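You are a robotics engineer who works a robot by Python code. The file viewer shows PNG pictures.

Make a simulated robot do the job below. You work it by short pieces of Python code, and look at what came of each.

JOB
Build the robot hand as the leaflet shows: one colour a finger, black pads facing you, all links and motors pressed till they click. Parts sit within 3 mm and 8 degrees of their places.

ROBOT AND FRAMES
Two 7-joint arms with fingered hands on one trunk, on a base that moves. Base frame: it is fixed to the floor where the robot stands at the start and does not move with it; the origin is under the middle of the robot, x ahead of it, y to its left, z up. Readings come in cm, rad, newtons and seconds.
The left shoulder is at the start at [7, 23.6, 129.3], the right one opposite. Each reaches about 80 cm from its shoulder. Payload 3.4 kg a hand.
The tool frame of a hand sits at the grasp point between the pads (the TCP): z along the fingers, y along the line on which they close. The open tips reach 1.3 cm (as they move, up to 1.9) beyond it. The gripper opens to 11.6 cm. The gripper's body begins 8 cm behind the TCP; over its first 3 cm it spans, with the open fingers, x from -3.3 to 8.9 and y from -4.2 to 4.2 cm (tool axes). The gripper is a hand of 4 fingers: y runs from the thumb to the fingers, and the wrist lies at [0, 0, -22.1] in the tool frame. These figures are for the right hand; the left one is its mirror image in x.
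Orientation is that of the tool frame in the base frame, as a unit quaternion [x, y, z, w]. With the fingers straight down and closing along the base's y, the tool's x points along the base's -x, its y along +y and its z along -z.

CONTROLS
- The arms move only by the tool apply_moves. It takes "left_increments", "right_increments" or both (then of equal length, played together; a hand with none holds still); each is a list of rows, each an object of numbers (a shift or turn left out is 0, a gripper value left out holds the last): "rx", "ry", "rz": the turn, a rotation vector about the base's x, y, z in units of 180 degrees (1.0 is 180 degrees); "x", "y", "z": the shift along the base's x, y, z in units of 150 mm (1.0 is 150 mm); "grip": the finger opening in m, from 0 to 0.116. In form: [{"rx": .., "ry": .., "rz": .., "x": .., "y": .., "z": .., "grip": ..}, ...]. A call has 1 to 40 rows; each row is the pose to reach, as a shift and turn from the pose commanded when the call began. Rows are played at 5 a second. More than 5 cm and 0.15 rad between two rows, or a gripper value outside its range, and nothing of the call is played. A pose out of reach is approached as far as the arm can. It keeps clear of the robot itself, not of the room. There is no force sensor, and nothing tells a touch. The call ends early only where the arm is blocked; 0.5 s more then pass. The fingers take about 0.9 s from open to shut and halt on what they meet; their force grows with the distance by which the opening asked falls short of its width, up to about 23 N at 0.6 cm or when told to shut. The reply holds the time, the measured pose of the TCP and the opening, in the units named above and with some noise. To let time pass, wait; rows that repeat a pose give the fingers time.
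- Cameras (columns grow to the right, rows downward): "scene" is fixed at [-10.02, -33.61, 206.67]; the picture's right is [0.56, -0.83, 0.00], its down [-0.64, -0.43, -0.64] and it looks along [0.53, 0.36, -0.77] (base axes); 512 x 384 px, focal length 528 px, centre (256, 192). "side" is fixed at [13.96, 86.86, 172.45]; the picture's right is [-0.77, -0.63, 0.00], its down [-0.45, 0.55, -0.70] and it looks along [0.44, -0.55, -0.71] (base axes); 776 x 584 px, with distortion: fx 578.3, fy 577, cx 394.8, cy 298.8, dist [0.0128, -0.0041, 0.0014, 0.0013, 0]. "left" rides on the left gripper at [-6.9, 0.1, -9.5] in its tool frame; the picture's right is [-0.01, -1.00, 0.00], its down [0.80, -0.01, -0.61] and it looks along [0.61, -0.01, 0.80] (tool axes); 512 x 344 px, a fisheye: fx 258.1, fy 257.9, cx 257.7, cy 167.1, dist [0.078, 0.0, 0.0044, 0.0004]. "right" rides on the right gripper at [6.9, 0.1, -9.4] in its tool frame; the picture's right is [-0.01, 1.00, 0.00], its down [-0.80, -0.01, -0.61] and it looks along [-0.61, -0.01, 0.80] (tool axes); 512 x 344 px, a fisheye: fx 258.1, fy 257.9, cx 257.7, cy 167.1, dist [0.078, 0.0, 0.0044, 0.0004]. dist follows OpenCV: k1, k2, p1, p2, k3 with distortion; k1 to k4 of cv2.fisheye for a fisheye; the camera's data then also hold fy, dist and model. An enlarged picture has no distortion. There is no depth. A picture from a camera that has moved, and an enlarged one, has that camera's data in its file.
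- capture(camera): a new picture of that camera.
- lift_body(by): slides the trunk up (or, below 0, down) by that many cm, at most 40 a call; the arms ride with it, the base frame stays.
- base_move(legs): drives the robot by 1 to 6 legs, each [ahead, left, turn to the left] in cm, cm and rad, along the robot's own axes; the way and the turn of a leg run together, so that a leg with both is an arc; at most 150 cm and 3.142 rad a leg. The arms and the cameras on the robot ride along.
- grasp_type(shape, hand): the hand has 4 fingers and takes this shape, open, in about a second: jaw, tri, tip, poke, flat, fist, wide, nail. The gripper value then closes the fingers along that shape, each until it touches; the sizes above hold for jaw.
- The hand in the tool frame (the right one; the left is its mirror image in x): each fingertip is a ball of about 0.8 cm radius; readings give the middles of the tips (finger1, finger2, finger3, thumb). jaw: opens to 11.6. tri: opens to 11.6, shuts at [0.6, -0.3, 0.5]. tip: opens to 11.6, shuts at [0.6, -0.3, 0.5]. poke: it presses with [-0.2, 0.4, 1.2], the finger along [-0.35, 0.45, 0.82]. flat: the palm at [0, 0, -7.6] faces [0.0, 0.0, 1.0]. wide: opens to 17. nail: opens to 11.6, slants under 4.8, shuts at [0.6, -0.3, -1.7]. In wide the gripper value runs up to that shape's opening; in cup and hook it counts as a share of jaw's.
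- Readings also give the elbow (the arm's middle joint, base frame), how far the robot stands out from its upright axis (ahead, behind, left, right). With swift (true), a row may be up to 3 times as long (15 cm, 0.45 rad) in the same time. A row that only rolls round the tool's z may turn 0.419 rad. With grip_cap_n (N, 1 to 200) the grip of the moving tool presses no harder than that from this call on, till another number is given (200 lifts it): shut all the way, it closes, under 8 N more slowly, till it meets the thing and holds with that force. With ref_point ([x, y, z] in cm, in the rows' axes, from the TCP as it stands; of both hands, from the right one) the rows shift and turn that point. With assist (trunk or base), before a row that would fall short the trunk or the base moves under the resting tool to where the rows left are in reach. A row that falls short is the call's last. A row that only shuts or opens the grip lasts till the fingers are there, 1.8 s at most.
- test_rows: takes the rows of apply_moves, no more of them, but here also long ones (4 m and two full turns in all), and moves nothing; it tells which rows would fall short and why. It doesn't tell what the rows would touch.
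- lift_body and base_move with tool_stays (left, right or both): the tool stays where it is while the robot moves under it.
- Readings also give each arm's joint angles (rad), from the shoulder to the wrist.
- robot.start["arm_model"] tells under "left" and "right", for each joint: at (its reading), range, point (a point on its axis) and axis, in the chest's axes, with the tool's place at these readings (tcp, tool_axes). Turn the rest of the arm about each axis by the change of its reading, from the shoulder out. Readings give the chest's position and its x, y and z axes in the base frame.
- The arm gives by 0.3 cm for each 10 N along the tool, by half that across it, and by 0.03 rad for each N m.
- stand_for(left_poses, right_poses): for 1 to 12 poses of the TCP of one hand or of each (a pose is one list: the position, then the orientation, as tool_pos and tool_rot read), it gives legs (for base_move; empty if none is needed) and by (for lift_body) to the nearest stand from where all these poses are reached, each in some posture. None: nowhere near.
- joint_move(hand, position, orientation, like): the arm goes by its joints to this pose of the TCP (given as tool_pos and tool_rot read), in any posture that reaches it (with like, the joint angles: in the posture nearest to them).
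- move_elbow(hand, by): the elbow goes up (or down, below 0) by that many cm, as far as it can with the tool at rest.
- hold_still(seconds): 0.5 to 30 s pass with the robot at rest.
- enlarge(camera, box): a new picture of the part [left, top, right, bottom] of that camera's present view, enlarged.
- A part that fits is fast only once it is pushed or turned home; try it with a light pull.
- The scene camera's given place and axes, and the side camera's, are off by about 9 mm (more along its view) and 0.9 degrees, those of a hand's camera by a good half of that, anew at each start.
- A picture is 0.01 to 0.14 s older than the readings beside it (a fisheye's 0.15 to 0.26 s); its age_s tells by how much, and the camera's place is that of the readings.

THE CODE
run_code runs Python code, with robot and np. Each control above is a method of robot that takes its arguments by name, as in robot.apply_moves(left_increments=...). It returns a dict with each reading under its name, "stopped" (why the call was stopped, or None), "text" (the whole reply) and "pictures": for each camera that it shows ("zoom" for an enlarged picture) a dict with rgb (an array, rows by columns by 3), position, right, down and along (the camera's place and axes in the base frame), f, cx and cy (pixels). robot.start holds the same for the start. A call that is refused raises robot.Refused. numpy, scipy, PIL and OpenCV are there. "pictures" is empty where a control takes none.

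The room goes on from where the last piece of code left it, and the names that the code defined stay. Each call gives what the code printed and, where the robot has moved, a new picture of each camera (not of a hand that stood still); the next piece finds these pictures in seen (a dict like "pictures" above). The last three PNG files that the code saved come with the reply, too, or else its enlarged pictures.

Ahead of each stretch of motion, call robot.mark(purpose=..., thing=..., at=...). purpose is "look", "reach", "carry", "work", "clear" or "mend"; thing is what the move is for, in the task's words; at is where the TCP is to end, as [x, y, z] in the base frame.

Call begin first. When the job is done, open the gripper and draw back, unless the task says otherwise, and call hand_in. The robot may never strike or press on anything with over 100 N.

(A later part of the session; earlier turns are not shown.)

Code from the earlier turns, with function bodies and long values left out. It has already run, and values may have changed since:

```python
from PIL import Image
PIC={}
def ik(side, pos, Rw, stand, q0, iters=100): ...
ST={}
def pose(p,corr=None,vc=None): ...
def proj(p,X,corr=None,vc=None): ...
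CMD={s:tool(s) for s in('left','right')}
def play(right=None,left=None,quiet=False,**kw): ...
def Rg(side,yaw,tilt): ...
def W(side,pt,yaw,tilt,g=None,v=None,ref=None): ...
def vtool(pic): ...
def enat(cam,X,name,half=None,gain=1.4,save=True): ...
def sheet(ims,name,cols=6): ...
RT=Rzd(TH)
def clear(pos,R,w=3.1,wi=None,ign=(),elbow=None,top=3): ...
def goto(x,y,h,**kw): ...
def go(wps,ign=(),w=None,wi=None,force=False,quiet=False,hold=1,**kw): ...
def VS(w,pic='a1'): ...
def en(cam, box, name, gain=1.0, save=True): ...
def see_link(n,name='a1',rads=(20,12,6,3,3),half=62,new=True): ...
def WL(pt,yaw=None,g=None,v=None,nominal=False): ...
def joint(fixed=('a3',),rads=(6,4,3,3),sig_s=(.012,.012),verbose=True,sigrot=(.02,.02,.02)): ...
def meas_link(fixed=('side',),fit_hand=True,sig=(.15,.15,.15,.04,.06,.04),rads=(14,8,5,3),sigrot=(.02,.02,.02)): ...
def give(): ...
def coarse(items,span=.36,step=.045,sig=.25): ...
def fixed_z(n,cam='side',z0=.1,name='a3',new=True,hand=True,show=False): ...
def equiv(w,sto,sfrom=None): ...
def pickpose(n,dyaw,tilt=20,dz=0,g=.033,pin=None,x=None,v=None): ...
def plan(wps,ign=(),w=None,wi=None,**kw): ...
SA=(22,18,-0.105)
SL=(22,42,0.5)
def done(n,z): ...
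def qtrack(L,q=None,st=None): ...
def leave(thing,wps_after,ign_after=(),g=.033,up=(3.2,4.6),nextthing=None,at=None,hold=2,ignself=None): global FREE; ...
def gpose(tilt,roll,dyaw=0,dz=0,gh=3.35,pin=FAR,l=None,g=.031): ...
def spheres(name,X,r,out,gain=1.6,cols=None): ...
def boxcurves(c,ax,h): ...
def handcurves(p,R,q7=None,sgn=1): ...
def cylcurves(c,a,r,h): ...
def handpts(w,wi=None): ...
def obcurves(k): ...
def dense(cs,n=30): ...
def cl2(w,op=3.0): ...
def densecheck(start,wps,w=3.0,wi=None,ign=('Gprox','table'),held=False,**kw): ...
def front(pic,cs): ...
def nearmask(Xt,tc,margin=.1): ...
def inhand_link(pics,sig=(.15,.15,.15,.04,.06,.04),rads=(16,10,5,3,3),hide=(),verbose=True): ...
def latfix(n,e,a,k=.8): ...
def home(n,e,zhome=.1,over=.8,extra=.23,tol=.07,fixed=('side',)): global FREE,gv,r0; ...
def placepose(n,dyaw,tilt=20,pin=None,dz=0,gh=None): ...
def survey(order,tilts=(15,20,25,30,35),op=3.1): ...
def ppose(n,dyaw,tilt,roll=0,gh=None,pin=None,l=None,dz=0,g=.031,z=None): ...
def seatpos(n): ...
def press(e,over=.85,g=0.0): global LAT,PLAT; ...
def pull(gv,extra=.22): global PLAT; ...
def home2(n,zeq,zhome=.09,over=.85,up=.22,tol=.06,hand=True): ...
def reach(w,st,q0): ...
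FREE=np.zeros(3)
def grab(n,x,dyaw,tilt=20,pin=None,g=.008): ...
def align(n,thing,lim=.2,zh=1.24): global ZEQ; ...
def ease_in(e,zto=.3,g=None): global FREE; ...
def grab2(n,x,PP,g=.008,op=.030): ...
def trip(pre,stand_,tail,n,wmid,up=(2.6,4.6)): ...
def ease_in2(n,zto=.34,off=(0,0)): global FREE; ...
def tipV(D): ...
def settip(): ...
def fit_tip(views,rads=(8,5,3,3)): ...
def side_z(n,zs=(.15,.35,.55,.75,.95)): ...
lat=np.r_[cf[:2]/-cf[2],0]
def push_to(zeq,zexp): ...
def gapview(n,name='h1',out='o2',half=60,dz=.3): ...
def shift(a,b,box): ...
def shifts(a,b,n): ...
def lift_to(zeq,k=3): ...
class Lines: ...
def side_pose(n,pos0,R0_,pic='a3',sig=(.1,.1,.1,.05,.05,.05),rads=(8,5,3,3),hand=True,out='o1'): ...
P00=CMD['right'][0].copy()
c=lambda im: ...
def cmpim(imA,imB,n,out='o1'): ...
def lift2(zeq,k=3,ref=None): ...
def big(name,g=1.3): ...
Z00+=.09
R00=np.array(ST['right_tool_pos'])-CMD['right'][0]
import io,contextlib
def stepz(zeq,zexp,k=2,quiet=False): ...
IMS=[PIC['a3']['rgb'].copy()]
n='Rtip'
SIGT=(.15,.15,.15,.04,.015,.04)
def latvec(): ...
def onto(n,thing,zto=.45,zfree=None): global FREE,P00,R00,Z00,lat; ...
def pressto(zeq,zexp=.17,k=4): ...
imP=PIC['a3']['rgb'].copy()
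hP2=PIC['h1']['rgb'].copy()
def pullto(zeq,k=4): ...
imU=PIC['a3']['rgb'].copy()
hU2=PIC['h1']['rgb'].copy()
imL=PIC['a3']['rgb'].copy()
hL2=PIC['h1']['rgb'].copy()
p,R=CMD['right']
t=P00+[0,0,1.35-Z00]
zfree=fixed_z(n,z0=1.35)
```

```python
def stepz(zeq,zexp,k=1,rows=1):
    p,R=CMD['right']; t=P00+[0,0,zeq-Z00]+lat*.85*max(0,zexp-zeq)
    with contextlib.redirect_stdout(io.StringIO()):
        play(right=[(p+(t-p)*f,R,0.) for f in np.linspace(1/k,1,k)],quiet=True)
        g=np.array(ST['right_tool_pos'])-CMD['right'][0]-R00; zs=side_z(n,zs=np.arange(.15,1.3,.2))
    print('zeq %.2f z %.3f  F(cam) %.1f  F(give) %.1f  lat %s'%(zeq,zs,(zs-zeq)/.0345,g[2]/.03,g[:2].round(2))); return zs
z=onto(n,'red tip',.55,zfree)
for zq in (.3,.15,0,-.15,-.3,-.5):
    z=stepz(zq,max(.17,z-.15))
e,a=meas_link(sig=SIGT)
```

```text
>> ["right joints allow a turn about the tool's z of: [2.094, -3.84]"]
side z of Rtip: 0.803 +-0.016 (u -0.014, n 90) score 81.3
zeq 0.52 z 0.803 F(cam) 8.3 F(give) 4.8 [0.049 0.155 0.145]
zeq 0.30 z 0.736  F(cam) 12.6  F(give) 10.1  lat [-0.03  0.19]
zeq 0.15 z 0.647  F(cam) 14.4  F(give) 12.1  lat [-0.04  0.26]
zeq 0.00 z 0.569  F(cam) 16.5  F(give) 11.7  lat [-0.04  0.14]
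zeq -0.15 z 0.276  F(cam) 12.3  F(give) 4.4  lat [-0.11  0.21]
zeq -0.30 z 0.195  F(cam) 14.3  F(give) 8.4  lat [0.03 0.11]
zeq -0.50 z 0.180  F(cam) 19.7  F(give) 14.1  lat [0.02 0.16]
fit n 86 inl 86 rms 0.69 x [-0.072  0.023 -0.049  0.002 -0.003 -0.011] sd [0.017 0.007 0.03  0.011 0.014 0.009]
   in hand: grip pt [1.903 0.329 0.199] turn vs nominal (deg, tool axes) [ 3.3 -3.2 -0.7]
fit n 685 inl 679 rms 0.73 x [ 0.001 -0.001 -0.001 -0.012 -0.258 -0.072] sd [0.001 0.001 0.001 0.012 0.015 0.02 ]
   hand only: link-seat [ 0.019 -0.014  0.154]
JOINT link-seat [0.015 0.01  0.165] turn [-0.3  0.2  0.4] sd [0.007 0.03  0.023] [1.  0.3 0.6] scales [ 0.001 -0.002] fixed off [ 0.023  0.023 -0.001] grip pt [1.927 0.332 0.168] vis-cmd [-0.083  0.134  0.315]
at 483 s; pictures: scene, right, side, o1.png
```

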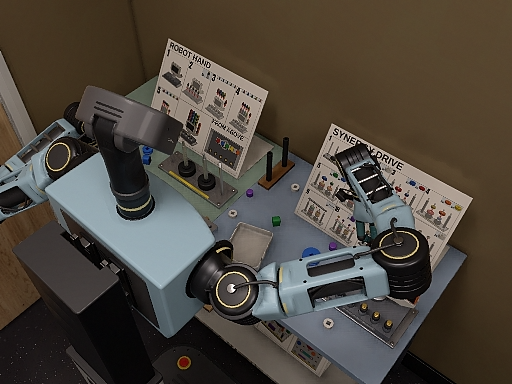

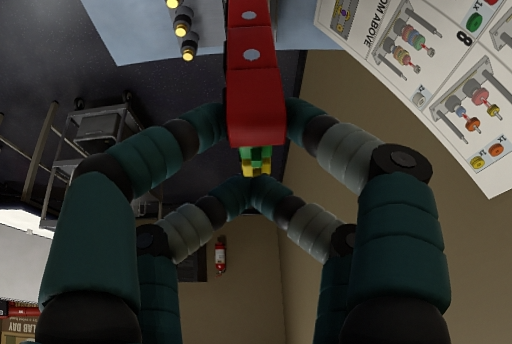

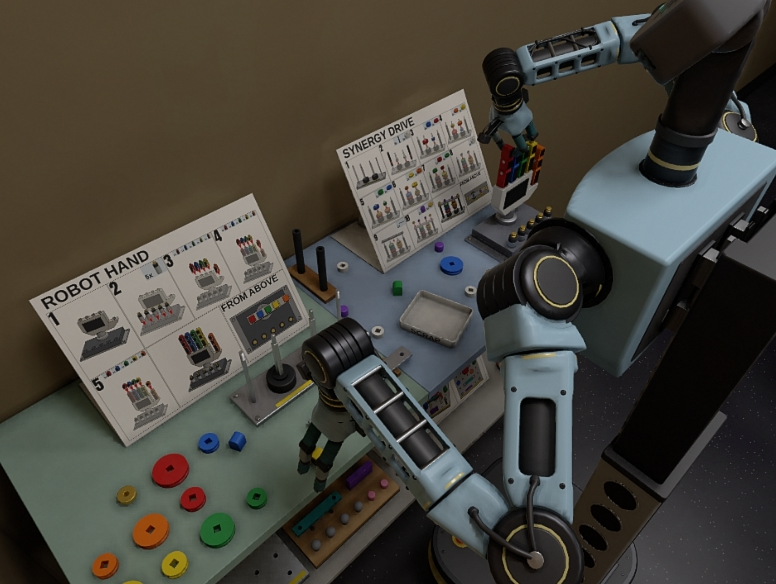

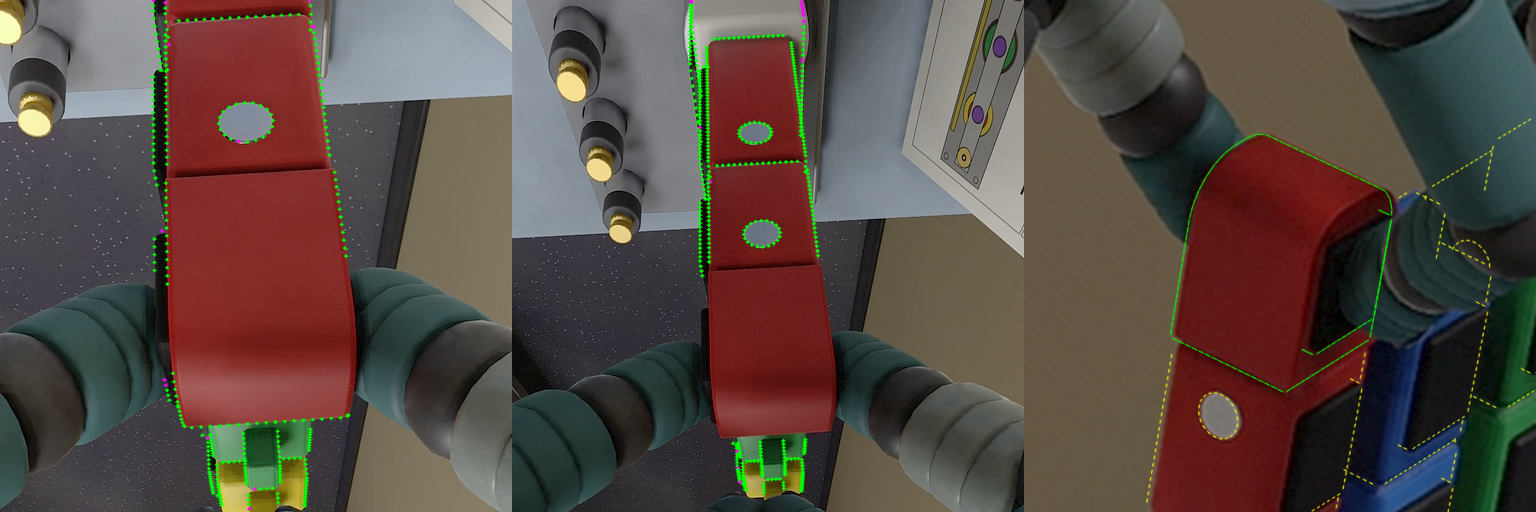

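```python
robot.mark(purpose='work',thing='red tip',at=[float(v) for v in P00+[0,0,.17-Z00]])
z=stepz(-.9,.17,k=2)
def seam():
    en('right',[215,30,295,100],'h1',save=False); return (255*(PIC['h1']['rgb']/255.)**(1/1.5)).astype(np.uint8)
SM=[seam()]
z=stepz(.10,.10,k=3); SM.append(seam()); z0=z
for zq in (.22,.29,.36,.43,.50,.57):
    z=stepz(zq,.1); SM.append(seam())
    if z>z0+.05: break
sheet([s[128:400] for s in SM],'o1',cols=3)
```

```text
zeq -0.90 z 0.173  F(cam) 31.1  F(give) 24.1  lat [0.02 0.28]
zeq 0.10 z 0.182  F(cam) 2.4  F(give) -1.3  lat [0.06 0.07]
zeq 0.22 z 0.185  F(cam) -1.0  F(give) -4.9  lat [0.06 0.07]
zeq 0.29 z 0.194  F(cam) -2.8  F(give) -6.6  lat [0.06 0.05]
zeq 0.36 z 0.198  F(cam) -4.7  F(give) -8.6  lat [0.06 0.05]
zeq 0.43 z 0.219  F(cam) -6.1  F(give) -9.3  lat [-0.01 -0.05]
zeq 0.50 z 0.240  F(cam) -7.5  F(give) -10.9  lat [-0.01 -0.07]
at 487 s; pictures: scene, side, o1.png
```

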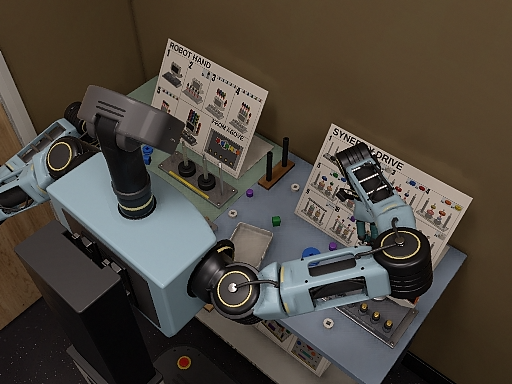

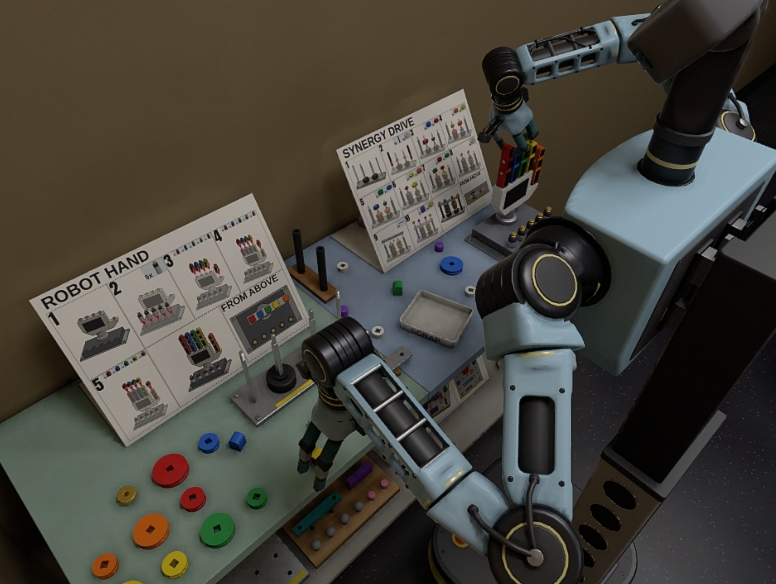

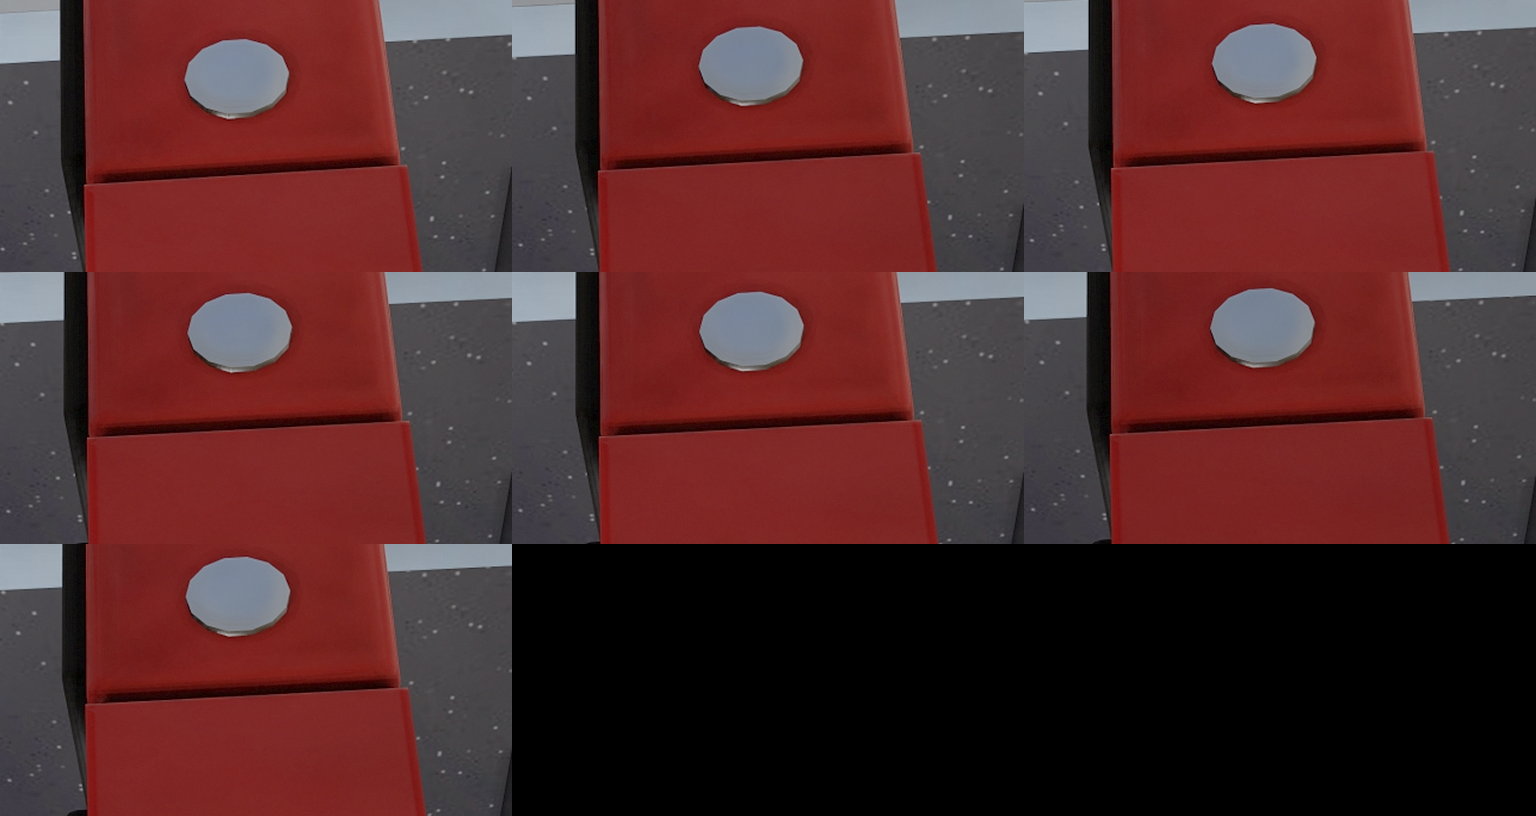

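```python
robot.mark(purpose='mend',thing='red tip',at=[float(v) for v in P00+[0,0,2.0-Z00]])
p,R=CMD['right']; t=P00+[0,0,2.0-Z00]
play(right=[(p+(t-p)*f,R,0.) for f in (.4,.8,1,1)],quiet=True)
e,a=meas_link(sig=SIGT); zfree=fixed_z(n,z0=e[2])
```

```text
>> ["right joints allow a turn about the tool's z of: [2.094, -3.84]"]
fit n 87 inl 87 rms 0.61 x [ 0.049  0.014  0.044  0.005 -0.004  0.008] sd [0.017 0.007 0.031 0.011 0.014 0.008]
   in hand: grip pt [1.976 0.346 0.212] turn vs nominal (deg, tool axes) [ 3.9 -3.5 -0.3]
fit n 551 inl 549 rms 0.66 x [ 0.001 -0.002  0.     0.009 -0.259 -0.176] sd [0.001 0.001 0.001 0.013 0.017 0.026]
   hand only: link-seat [-0.063  0.041  2.079]
JOINT link-seat [-0.07   0.024  2.082] turn [-0.8  0.6 -0.2] sd [0.007 0.027 0.019] [0.9 0.3 0.5] scales [ 0.001 -0.001] fixed off [ 0.027  0.029 -0.006] grip pt [1.972 0.344 0.22 ] vis-cmd [-0.165  0.021 -0.199]
   side z of Rtip: 2.083 +-0.016 (u -0.048, n 88)
at 488 s; pictures: scene, right, side, o1.png
```

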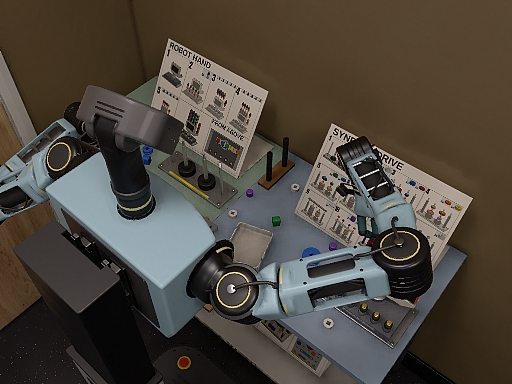

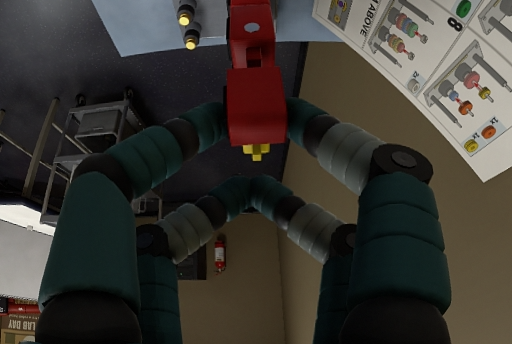

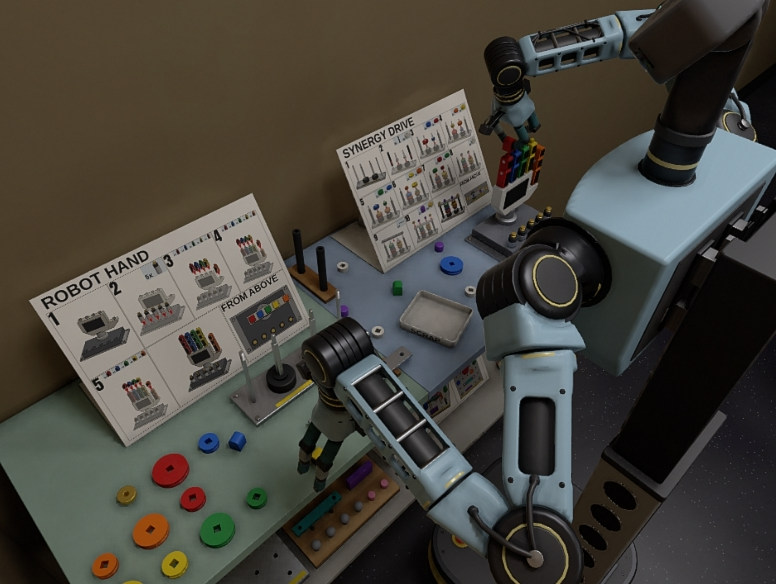

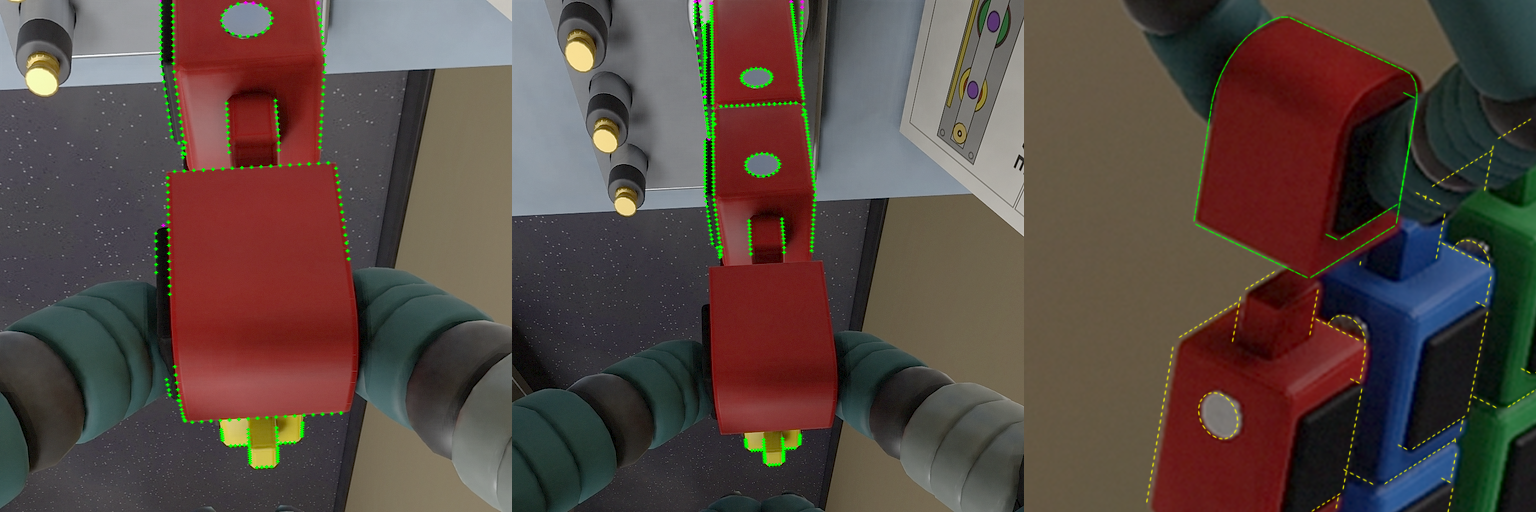

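```python
def drive_home(n,thing,zfree,zeq=-.85,du=0.):
    """from the hover, in one move: onto the tab and home"""
    global P00,Z00,R00,lat,FREE
    tgt=seatpos(n); robot.mark(purpose='work',thing=thing,at=[float(v) for v in VS(WL(tgt+[0,0,.18]))[0]])
    FREE=vtool('a1')[0]-CMD['right'][0]; R00=np.array(ST['right_tool_pos'])-CMD['right'][0]; lat=latvec(); dz=zfree-e[2]
    p,R=VS(WL(tgt+RT@[du,0,0]))[:2]; P00=p.copy(); Z00=dz
    zs=([1.6] if zfree>1.8 else [])+[1.22,1.1,.75,.35,-.05,-.45,zeq,zeq]
    L=[(p+[0,0,z-dz]+lat*.85*np.clip(.9-z,0,max(.4,.17-z)),R,0.) for z in zs]
    play(right=L,quiet=True)
    g=np.array(ST['right_tool_pos'])-CMD['right'][0]-R00; z=side_z(n,zs=(.15,.35,.55)); print('PRESS zeq %.2f z %.3f F(cam) %.1f F(give) %.1f'%(zeq,z,(z-zeq)/.0345,g[2]/.03),g); return z
def snap():
    enat('side',seatpos(n)+[0,0,1.5],'a3',save=False); en('right',[205,25,305,155],'h1',save=False); return PIC['a3']['rgb'].copy(),PIC['h1']['rgb'].copy()
z=drive_home(n,'red tip',zfree,du=.03); S=[snap()]
z=stepz(.12,.1,k=3); S.append(snap())
cmpim(S[0][0],S[1][0],n,'o1')
Image.fromarray(np.hstack([(255*(s[1]/255.)**(1/1.5)).astype(np.uint8) for s in S])).save('o2.png')
```

```text
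>> ["right joints allow a turn about the tool's z of: [2.094, -3.84]"]
side z of Rtip: 0.175 +-0.018 (u -0.014, n 67) score 67.0
PRESS zeq -0.85 z 0.175 F(cam) 29.7 F(give) 28.9 [-0.028  0.135  0.868]
zeq 0.12 z 0.191  F(cam) 2.1  F(give) -1.1  lat [0.04 0.02]
pad corner 400 330 [-0.003  0.044] 0.993
top 424 269 [-0.022  0.034] 0.972
top back fail
mid pad top 407 351 [-0.099 -0.054] 0.995
at 491 s; pictures: scene, right, side, o1.png, o2.png
```

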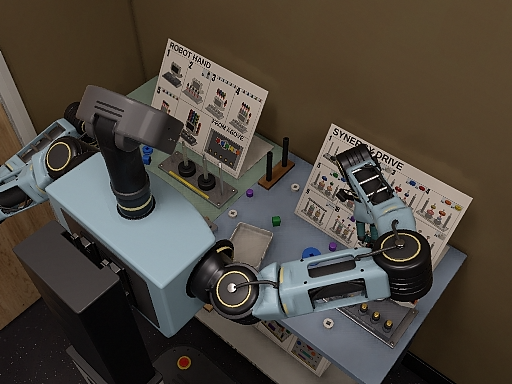

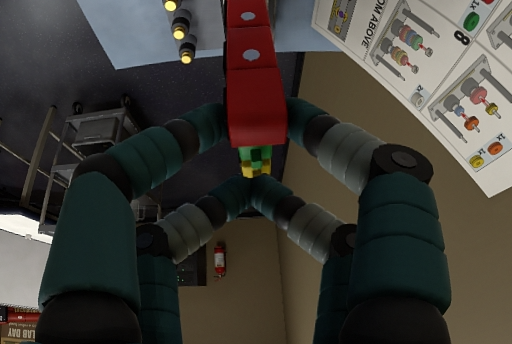

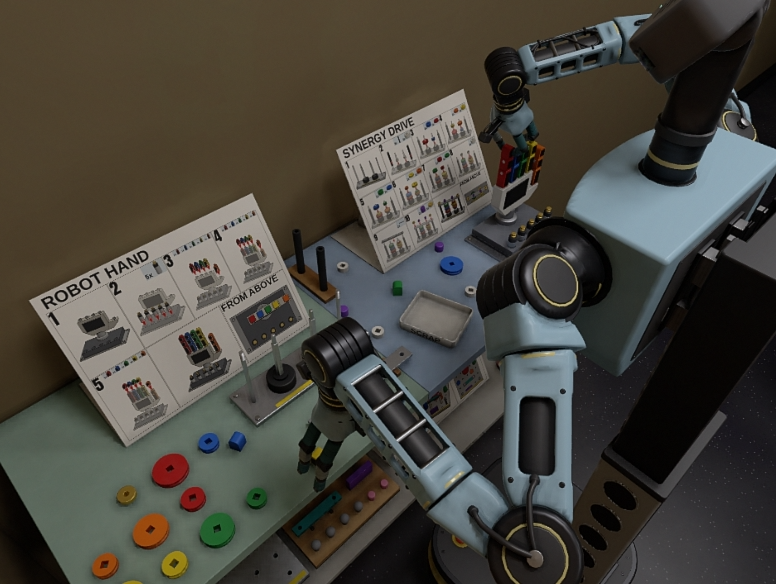

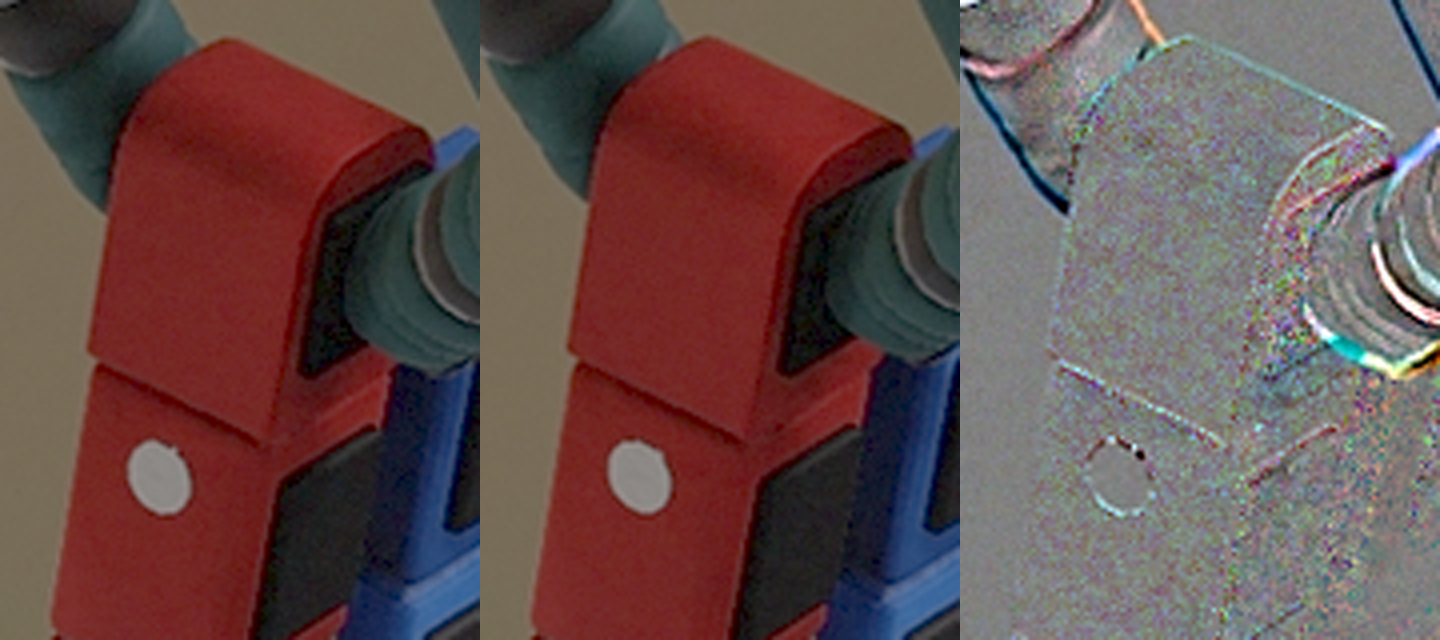

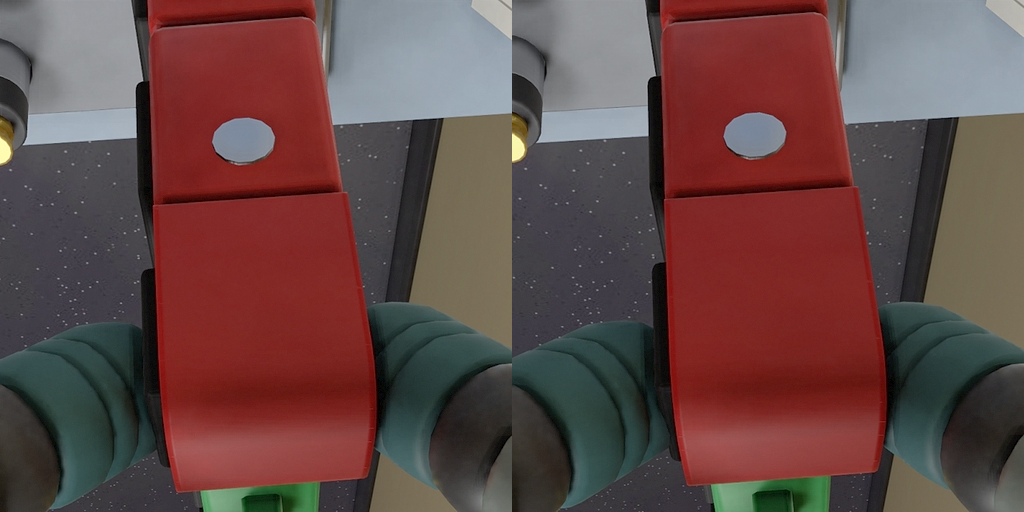

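```python
def rel_motion(A,B,n):
    tg=seatpos(n); out=[]
    for nm,X,h in (('mid pin',tg+RT@[0,1.05,-.68],13),('tip foot',tg+RT@[-1.0,1.03,.3],9),('tip foot back',tg+RT@[1.0,1.03,.25],8),('tip top',tg+RT@[-1.04,.2,2.9],11)):
        u,v=proj(PIC['a3'],X)[0].astype(int)
        try: s,c=shift(A,B,(u-h,v-h,u+h,v+h)); out.append('%s %s'%(nm,(s/23.5*[1,-1]).round(3)))
        except Exception: out.append(nm+' fail')
    print(' | '.join(out))
rel_motion(S[0][0],S[1][0],n)
p,R=CMD['right']
play(right=[(p+RT@[0,-.09,0]+[0,0,.08],R,0.)]*2,quiet=True); S.append(snap()); print(np.array(ST['right_tool_pos'])-CMD['right'][0]-R00)
rel_motion(S[1][0],S[2][0],n); cmpim(S[1][0],S[2][0],n,'o1')
```

```text
mid pin [0.003 0.012] | tip foot [-0.002  0.016] | tip foot back [0.002 0.011] | tip top [0.014 0.018]
>> ["right joints allow a turn about the tool's z of: [2.094, -3.84]"]
[ 0.038  0.08  -0.082]
mid pin [0.013 0.008] | tip foot [0.006 0.013] | tip foot back [0.022 0.016] | tip top [0.021 0.003]
pad corner 400 330 [0.009 0.007] 0.99
top 424 269 [0.017 0.003] 0.973
top back 396 253 [-0.106  0.061] 0.814
mid pad top 407 351 [0.015 0.002] 0.995
at 492 s; pictures: scene, side, o1.png
```

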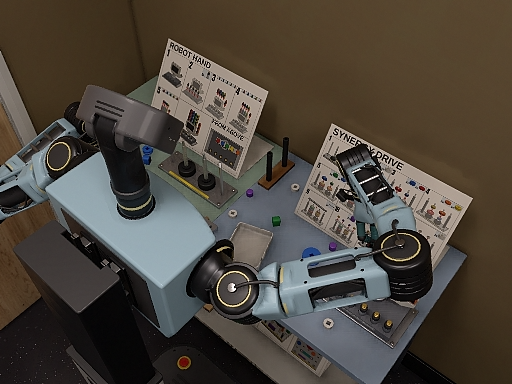

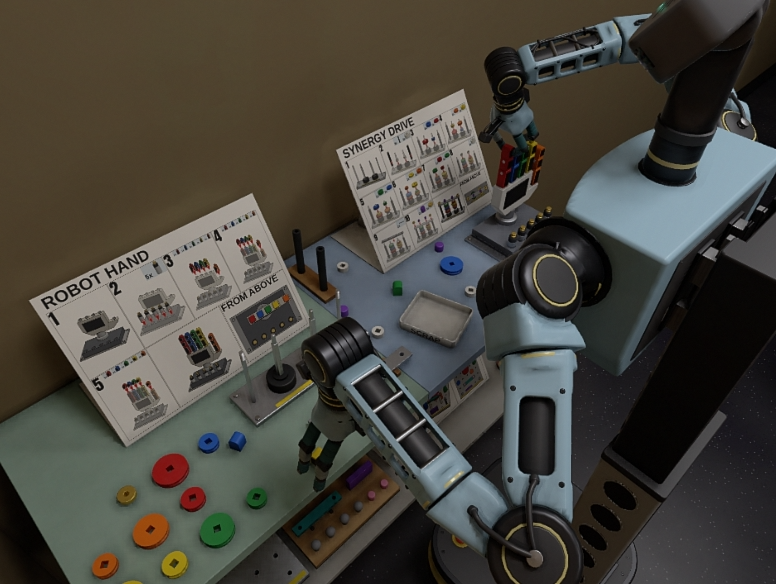

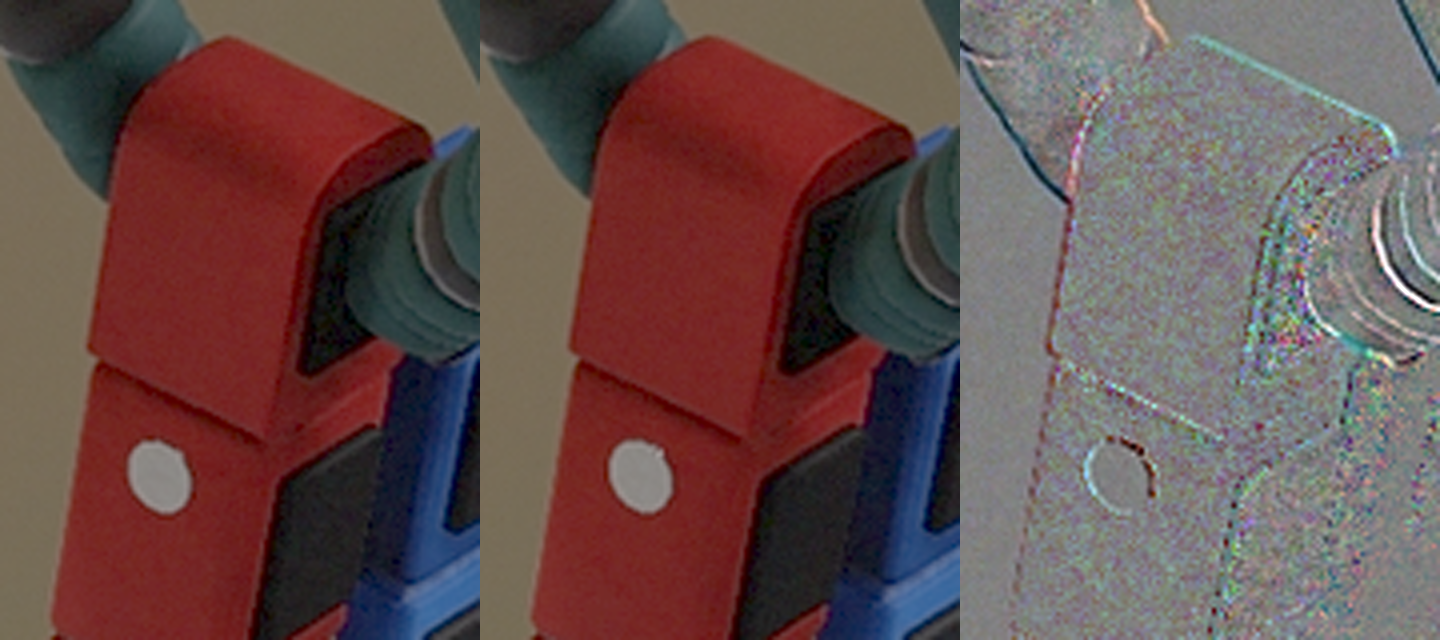

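```python
enat('side',seatpos('Otip')+[0,0,1.5],'a3',save=False); tg=seatpos('Otip')
def edge_shift(A,B,X0,X1,hw=4):
    """shift, across it, of the straight edge X0-X1 (in cm of the picture)"""
    from scipy.ndimage import map_coordinates
    a,b=proj(PIC['a3'],X0)[0],proj(PIC['a3'],X1)[0]; t=(b-a)/np.linalg.norm(b-a); nn=np.array([t[1],-t[0]]); nn*=-np.sign(nn[1]); s=np.arange(-hw,hw+.01,.1); out=[]
    for im in (A,B):
        P=a+np.linspace(0,1,25)[:,None,None]*(b-a)+s[None,:,None]*nn
        pr=np.stack([map_coordinates(im[...,c].astype(float),[P[...,1],P[...,0]],order=1).mean(0) for c in range(3)],1)
        d=np.linalg.norm(np.gradient(pr,axis=0),axis=1); d=np.clip(d-.35*d.max(),0,None); out.append((d*s).sum()/d.sum())
    return (out[1]-out[0])/np.linalg.norm(b-a)*np.linalg.norm((X1-X0)-((X1-X0)@pose(PIC['a3'])[0][:,2])*pose(PIC['a3'])[0][:,2])
def orange(A,B):
    u,v=proj(PIC['a3'],tg+RT@[-.1,1.05,-.68])[0].astype(int); s,c=shift(A,B,(u-4,v-11,u+10,v+11))
    print('mid pin',(s/21.8*[1,-1]).round(3),'| tip top edge %.3f'%edge_shift(A,B,tg+RT@[-.8,-.6,2.85],tg+RT@[.5,-.6,2.85]),'| tip foot (left) %.3f'%edge_shift(A,B,tg+RT@[-.8,1.03,.17],tg+RT@[.2,1.03,.17],3),'| mid pad top %.3f'%edge_shift(A,B,tg+RT@[-1.1,-.5,-.36],tg+RT@[-1.1,.5,-.36]),'| tip pad foot %.3f'%edge_shift(A,B,tg+RT@[-1.24,.2,.75],tg+RT@[-1.24,.6,.75]))
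for i,nm in enumerate(['12 N','19 N','33 N','48 N']):
    print(nm,'-> unloaded',end=': '); orange(IMS[i],IMS[4])
```

```text
12 N -> unloaded: mid pin [0.    0.001] | tip top edge -0.053 | tip foot (left) -0.058 | mid pad top 0.001 | tip pad foot -0.041
19 N -> unloaded: mid pin [0.004 0.006] | tip top edge 0.007 | tip foot (left) 0.005 | mid pad top 0.002 | tip pad foot 0.004
33 N -> unloaded: mid pin [0.002 0.017] | tip top edge 0.026 | tip foot (left) 0.022 | mid pad top 0.011 | tip pad foot 0.023
48 N -> unloaded: mid pin [0.012 0.023] | tip top edge 0.036 | tip foot (left) 0.016 | mid pad top 0.004 | tip pad foot 0.022
at 492 s; pictures: 1180_zoom.png
```

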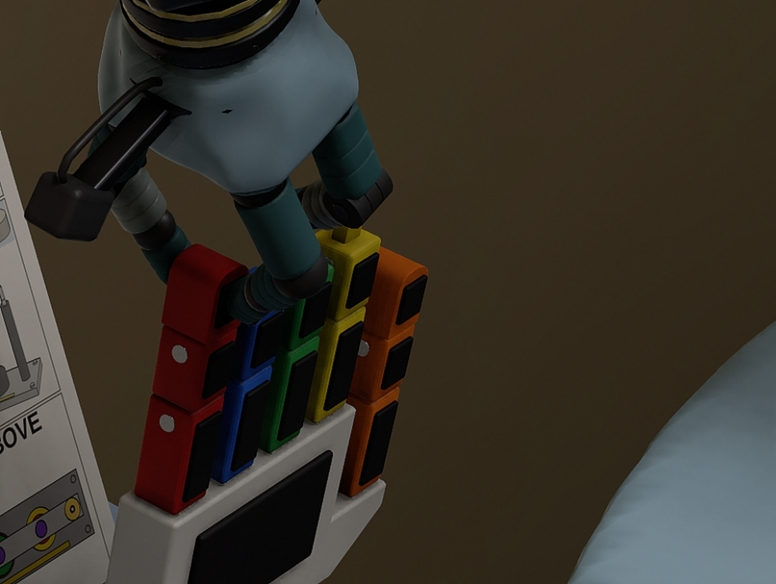

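```python
done('Rtip',.185)
n='Btip'
for t in (15,20,25):
    w=ppose(n,-90,t,0,g=.030); print(t,'pick',sorted(clear(w[0],w[1],3.0,ign=[n],top=2)+clear(w[0],w[1],1.8,0,ign=[n],top=2))[:3])
    w=placepose(n,-90,t); q,er,el=ik('right',w[0],w[1],(*SA,ST['chest position'][2]),np.array(ST['right_joint angles'])); print('   seat',clear(w[0],w[1],3.3,top=2),clear(w[0]-[0,0,.2],w[1],1.8,0,top=3),q.round(2),round(er,3))
PP=dict(dyaw=-90,tilt=22,roll=0)
wp=ppose(n,**PP,g=.030); wv=ppose(n,**PP,dz=2.6,g=.030); print(wp[0])
pre=W('right',[68,66,100.5],5,22,.031); wmid=[(np.array([64.5,-10,109.]),Rg('right',-75,25),.033)]
tail=[(wv[0]+[-1,.8,5.5],wv[1],.030),wv]
we,ok=trip(pre,SL,tail+[wp],n,wmid,up=(2.4,3.6)); print(ok)
```

```text
15 pick [(0.41, 'disc0', 'idle'), (0.75, 'disc0', 'idle'), (0.84, 'table', 'near')]
   seat [(1.26, 'Bmid', 'near'), (1.59, 'Rtip', 'near')] [(0.6, 'Bmid', 'near'), (1.14, 'Gmid', 'idle'), (1.25, 'Rtip', 'near')] [ 2.    1.04 -2.06  1.78  1.55 -1.58  0.68] 0.0
20 pick [(0.73, 'disc0', 'idle'), (0.84, 'table', 'near'), (0.84, 'table', 'near')]
   seat [(1.26, 'Bmid', 'near'), (1.59, 'Rtip', 'near')] [(0.6, 'Bmid', 'near'), (1.2, 'Rtip', 'near'), (1.44, 'Gmid', 'idle')] [ 2.    0.99 -2.08  1.79  1.51 -1.62  0.74] 0.015
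25 pick [(0.84, 'table', 'near'), (0.84, 'table', 'near'), (1.03, 'disc0', 'idle')]
   seat [(1.26, 'Bmid', 'near'), (1.58, 'Rtip', 'near')] [(0.6, 'Bmid', 'near'), (1.12, 'Rtip', 'near'), (1.72, 'Rmid', 'near')] [ 2.    0.94 -2.1   1.8   1.47 -1.66  0.79] 0.004
[70.004 62.893 82.991]
equivalent pose here [ 74.607   9.882 101.621]
sweep to [ 69.569  66.137 101.621] (3.4, 'pole2', 'near') None
rows 12 clearance ((2.18, 'Rmid', 'near'), 0) | every row is in reach
first leg (1.74, 'Rtip', 'near') (array([ 1.77,  0.16, -1.92,  1.48,  1.41, -1.34,  0.2 ]), np.float64(0.0), array([ 53., -11., 130.])) 37.0
   [69.469 65.707 99.766] (array([ 1.74,  0.17, -1.94,  1.51,  1.37, -1.3 ,  0.19]), np.float64(0.0), array([ 64.,  36., 129.])) [(8.22, 'pole2', 'idle'), (12.66, 'shaft1', 'near')]
   [69.27  64.845 96.056] (array([ 1.69,  0.2 , -2.  ,  1.56,  1.3 , -1.21,  0.16]), np.float64(0.0), array([ 65.,  35., 128.])) [(5.23, 'pole2', 'idle'), (10.35, 'shaft1', 'near')]
   [69.096 63.993 92.345] (array([ 1.64,  0.23, -2.06,  1.58,  1.21, -1.11,  0.13]), np.float64(0.0), array([ 65.,  34., 126.])) [(3.14, 'pole2', 'idle'), (9.0, 'shaft1', 'near')]
   [69.451 63.335 88.632] (array([ 1.58,  0.22, -2.1 ,  1.54,  1.15, -1.04,  0.12]), np.float64(0.0), array([ 65.,  34., 124.])) [(2.41, 'pole2', 'idle'), (5.66, 'plate', 'near')]
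   [69.958 62.929 84.892] (array([ 1.5 ,  0.2 , -2.14,  1.46,  1.1 , -0.98,  0.13]), np.float64(0.0), array([ 65.,  35., 122.])) [(1.88, 'pole2', 'idle'), (2.23, 'plate', 'near')]
   [70.004 62.893 82.991] (array([ 1.46,  0.18, -2.16,  1.41,  1.08, -0.95,  0.13]), np.float64(0.0), array([ 64.,  35., 121.])) [(0.84, 'table', 'near'), (0.85, 'disc0', 'idle')]
True
at 492 s; pictures: scene, side
```

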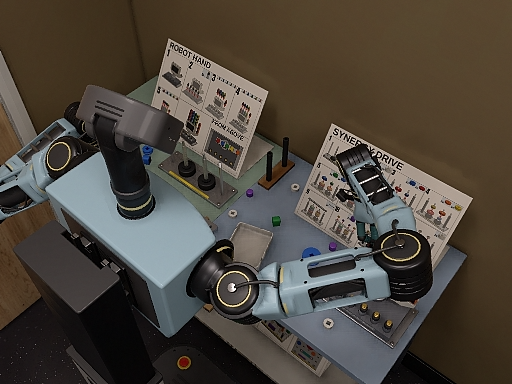

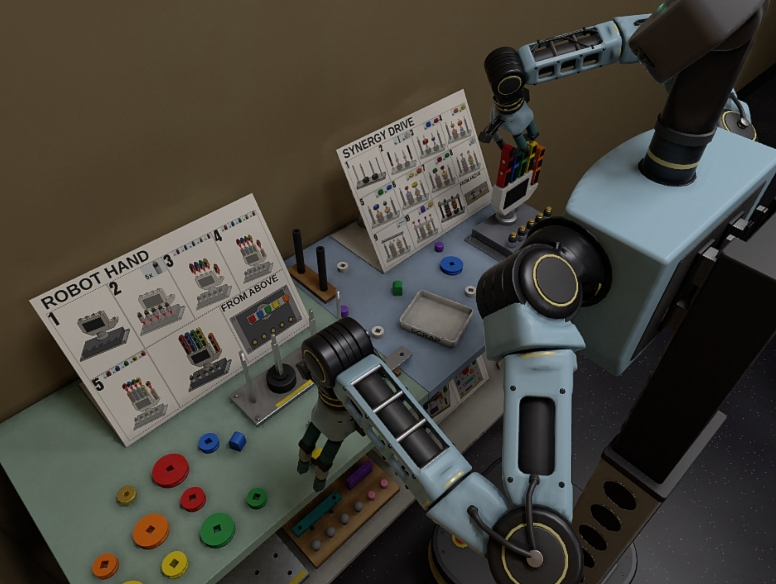

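```python
PP=dict(dyaw=-90,tilt=25,roll=0)
wp=ppose(n,**PP,g=.030); wv=ppose(n,**PP,dz=2.6,g=.030)
pre=W('right',[68,66,100.5],5,25,.031); wmid=[(np.array([64.5,-10,109.]),Rg('right',-75,27),.033)]
tail=[(wv[0]+[-1.8,1.0,5.5],wv[1],.030),wv]
with contextlib.redirect_stdout(io.StringIO()) as f: we,ok=trip(pre,SL,tail+[wp],n,wmid,up=(2.4,3.6))
print(f.getvalue()); assert ok
leave('red tip',wmid+[we],[],g=.033,up=(2.4,3.6),nextthing='blue tip',at=wp[0],hold=0)
for k in('Rtip','Otip','Rmid'): fixed_z(k,z0=.17,hand=False)
gapview('Rtip',dz=.8)
goto(*SL)
go(tail,ign=[n],hold=2)
x=see_link(n,half=50); print(x)
```

```text
equivalent pose here [ 74.554   9.913 101.702]
sweep to [ 69.508  66.132 101.702] (3.4, 'pole2', 'near') None
rows 12 clearance ((2.18, 'Rmid', 'near'), 0) | every row is in reach
first leg (1.73, 'Rtip', 'near') (array([ 1.78,  0.15, -1.94,  1.51,  1.36, -1.34,  0.25]), np.float64(0.0), array([ 53., -11., 130.])) 36.9
   [69.265 65.73  99.827] (array([ 1.76,  0.16, -1.96,  1.55,  1.32, -1.3 ,  0.25]), np.float64(0.0), array([ 64.,  36., 130.])) [(8.34, 'pole2', 'idle'), (12.72, 'shaft1', 'near')]
   [68.781 64.925 96.078] (array([ 1.71,  0.19, -2.02,  1.6 ,  1.24, -1.21,  0.24]), np.float64(0.0), array([ 65.,  35., 128.])) [(5.5, 'pole2', 'idle'), (10.59, 'shaft1', 'near')]
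   [68.354 64.125 92.333] (array([ 1.65,  0.21, -2.08,  1.63,  1.15, -1.12,  0.22]), np.float64(0.0), array([ 65.,  35., 127.])) [(3.61, 'pole2', 'idle'), (9.34, 'plate', 'near')]
   [68.966 63.417 88.668] (array([ 1.59,  0.21, -2.13,  1.59,  1.08, -1.05,  0.21]), np.float64(0.0), array([ 65.,  35., 125.])) [(2.67, 'pole2', 'idle'), (5.64, 'plate', 'near')]
   [69.864 62.918 84.988] (array([ 1.51,  0.19, -2.17,  1.5 ,  1.02, -0.99,  0.22]), np.float64(0.0), array([ 65.,  35., 123.])) [(1.87, 'pole2', 'idle'), (2.25, 'plate', 'near')]
   [69.946 62.872 83.072] (array([ 1.47,  0.17, -2.19,  1.45,  1.  , -0.96,  0.22]), np.float64(0.0), array([ 64.,  35., 121.])) [(0.84, 'table', 'near'), (1.02, 'plate', 'near')]

rows 12 clearance ((2.18, 'Rmid', 'near'), 0) | every row is in reach
own [0.48, 1.73, 2.43, 3.5, 4.44, 6.0]
arm (2.18, 'Rmid', 'near') q end [ 1.78  0.15 -1.94  1.51  1.36 -1.34  0.25] max ik err 0.0
>> ["right joints allow a turn about the tool's z of: [2.094, -3.84]"]
>> ["right joints allow a turn about the tool's z of: [2.793, -3.142]"]
right pos [ 74.37  10.13 101.68] err [-0.18  0.22 -0.02] roterr deg [-0.19  0.03 -0.04] w 3.25 
   tips [[1.92, 2.35, 0.38], [-1.95, 2.43, 0.38], [-1.95, -2.4, 0.42], [1.91, -2.42, 0.45]] 
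   q [1.778, 0.155, -1.936, 1.539, 1.354, -1.347, 0.272] elbow [52.77, -11.44, 130.57]
t 495.9 base [21.82, 17.56, -0.114] chest [22.07, 17.83, 125.99] stopped None
   side z of Rtip: 0.193 +-0.018 (u -0.031, n 99)
   side z of Otip: 0.197 +-0.020 (u -0.010, n 53)
   side z of Rmid: 0.159 +-0.023 (u -0.056, n 73)
base [21.75, 42.1, 0.509] t 498.5 None right [68.91, 66.7, 101.74]
rows 8 clearance ((1.83, 'pole2', 'idle'), 5) | every row is in reach
>> ["right joints allow a turn about the tool's z of: [3.84, -3.316]"]
right pos [70.03 62.71 85.49] err [ 0.08 -0.16 -0.18] roterr deg [-0.12 -0.1  -0.22] w 3.24 
   tips [[1.88, 2.28, 0.38], [-1.85, 2.39, 0.43], [-1.83, -2.31, 0.4], [1.91, -2.42, 0.45]] 
   q [1.52, 0.23, -2.164, 1.538, 1.009, -0.998, 0.223] elbow [65.0, 34.67, 123.14]
t 500.1 base [21.75, 42.1, 0.509] chest [22.03, 42.17, 126.15] stopped None
fit n 133 inl 133 rms 0.6 x [ 68.41   62.459  79.867 110.264] sd [0.013 0.005 0.017 0.276]
[ 68.41   62.459  79.867 110.264]
at 500 s; pictures: scene, right, left, side, o2.png, o1.png
```

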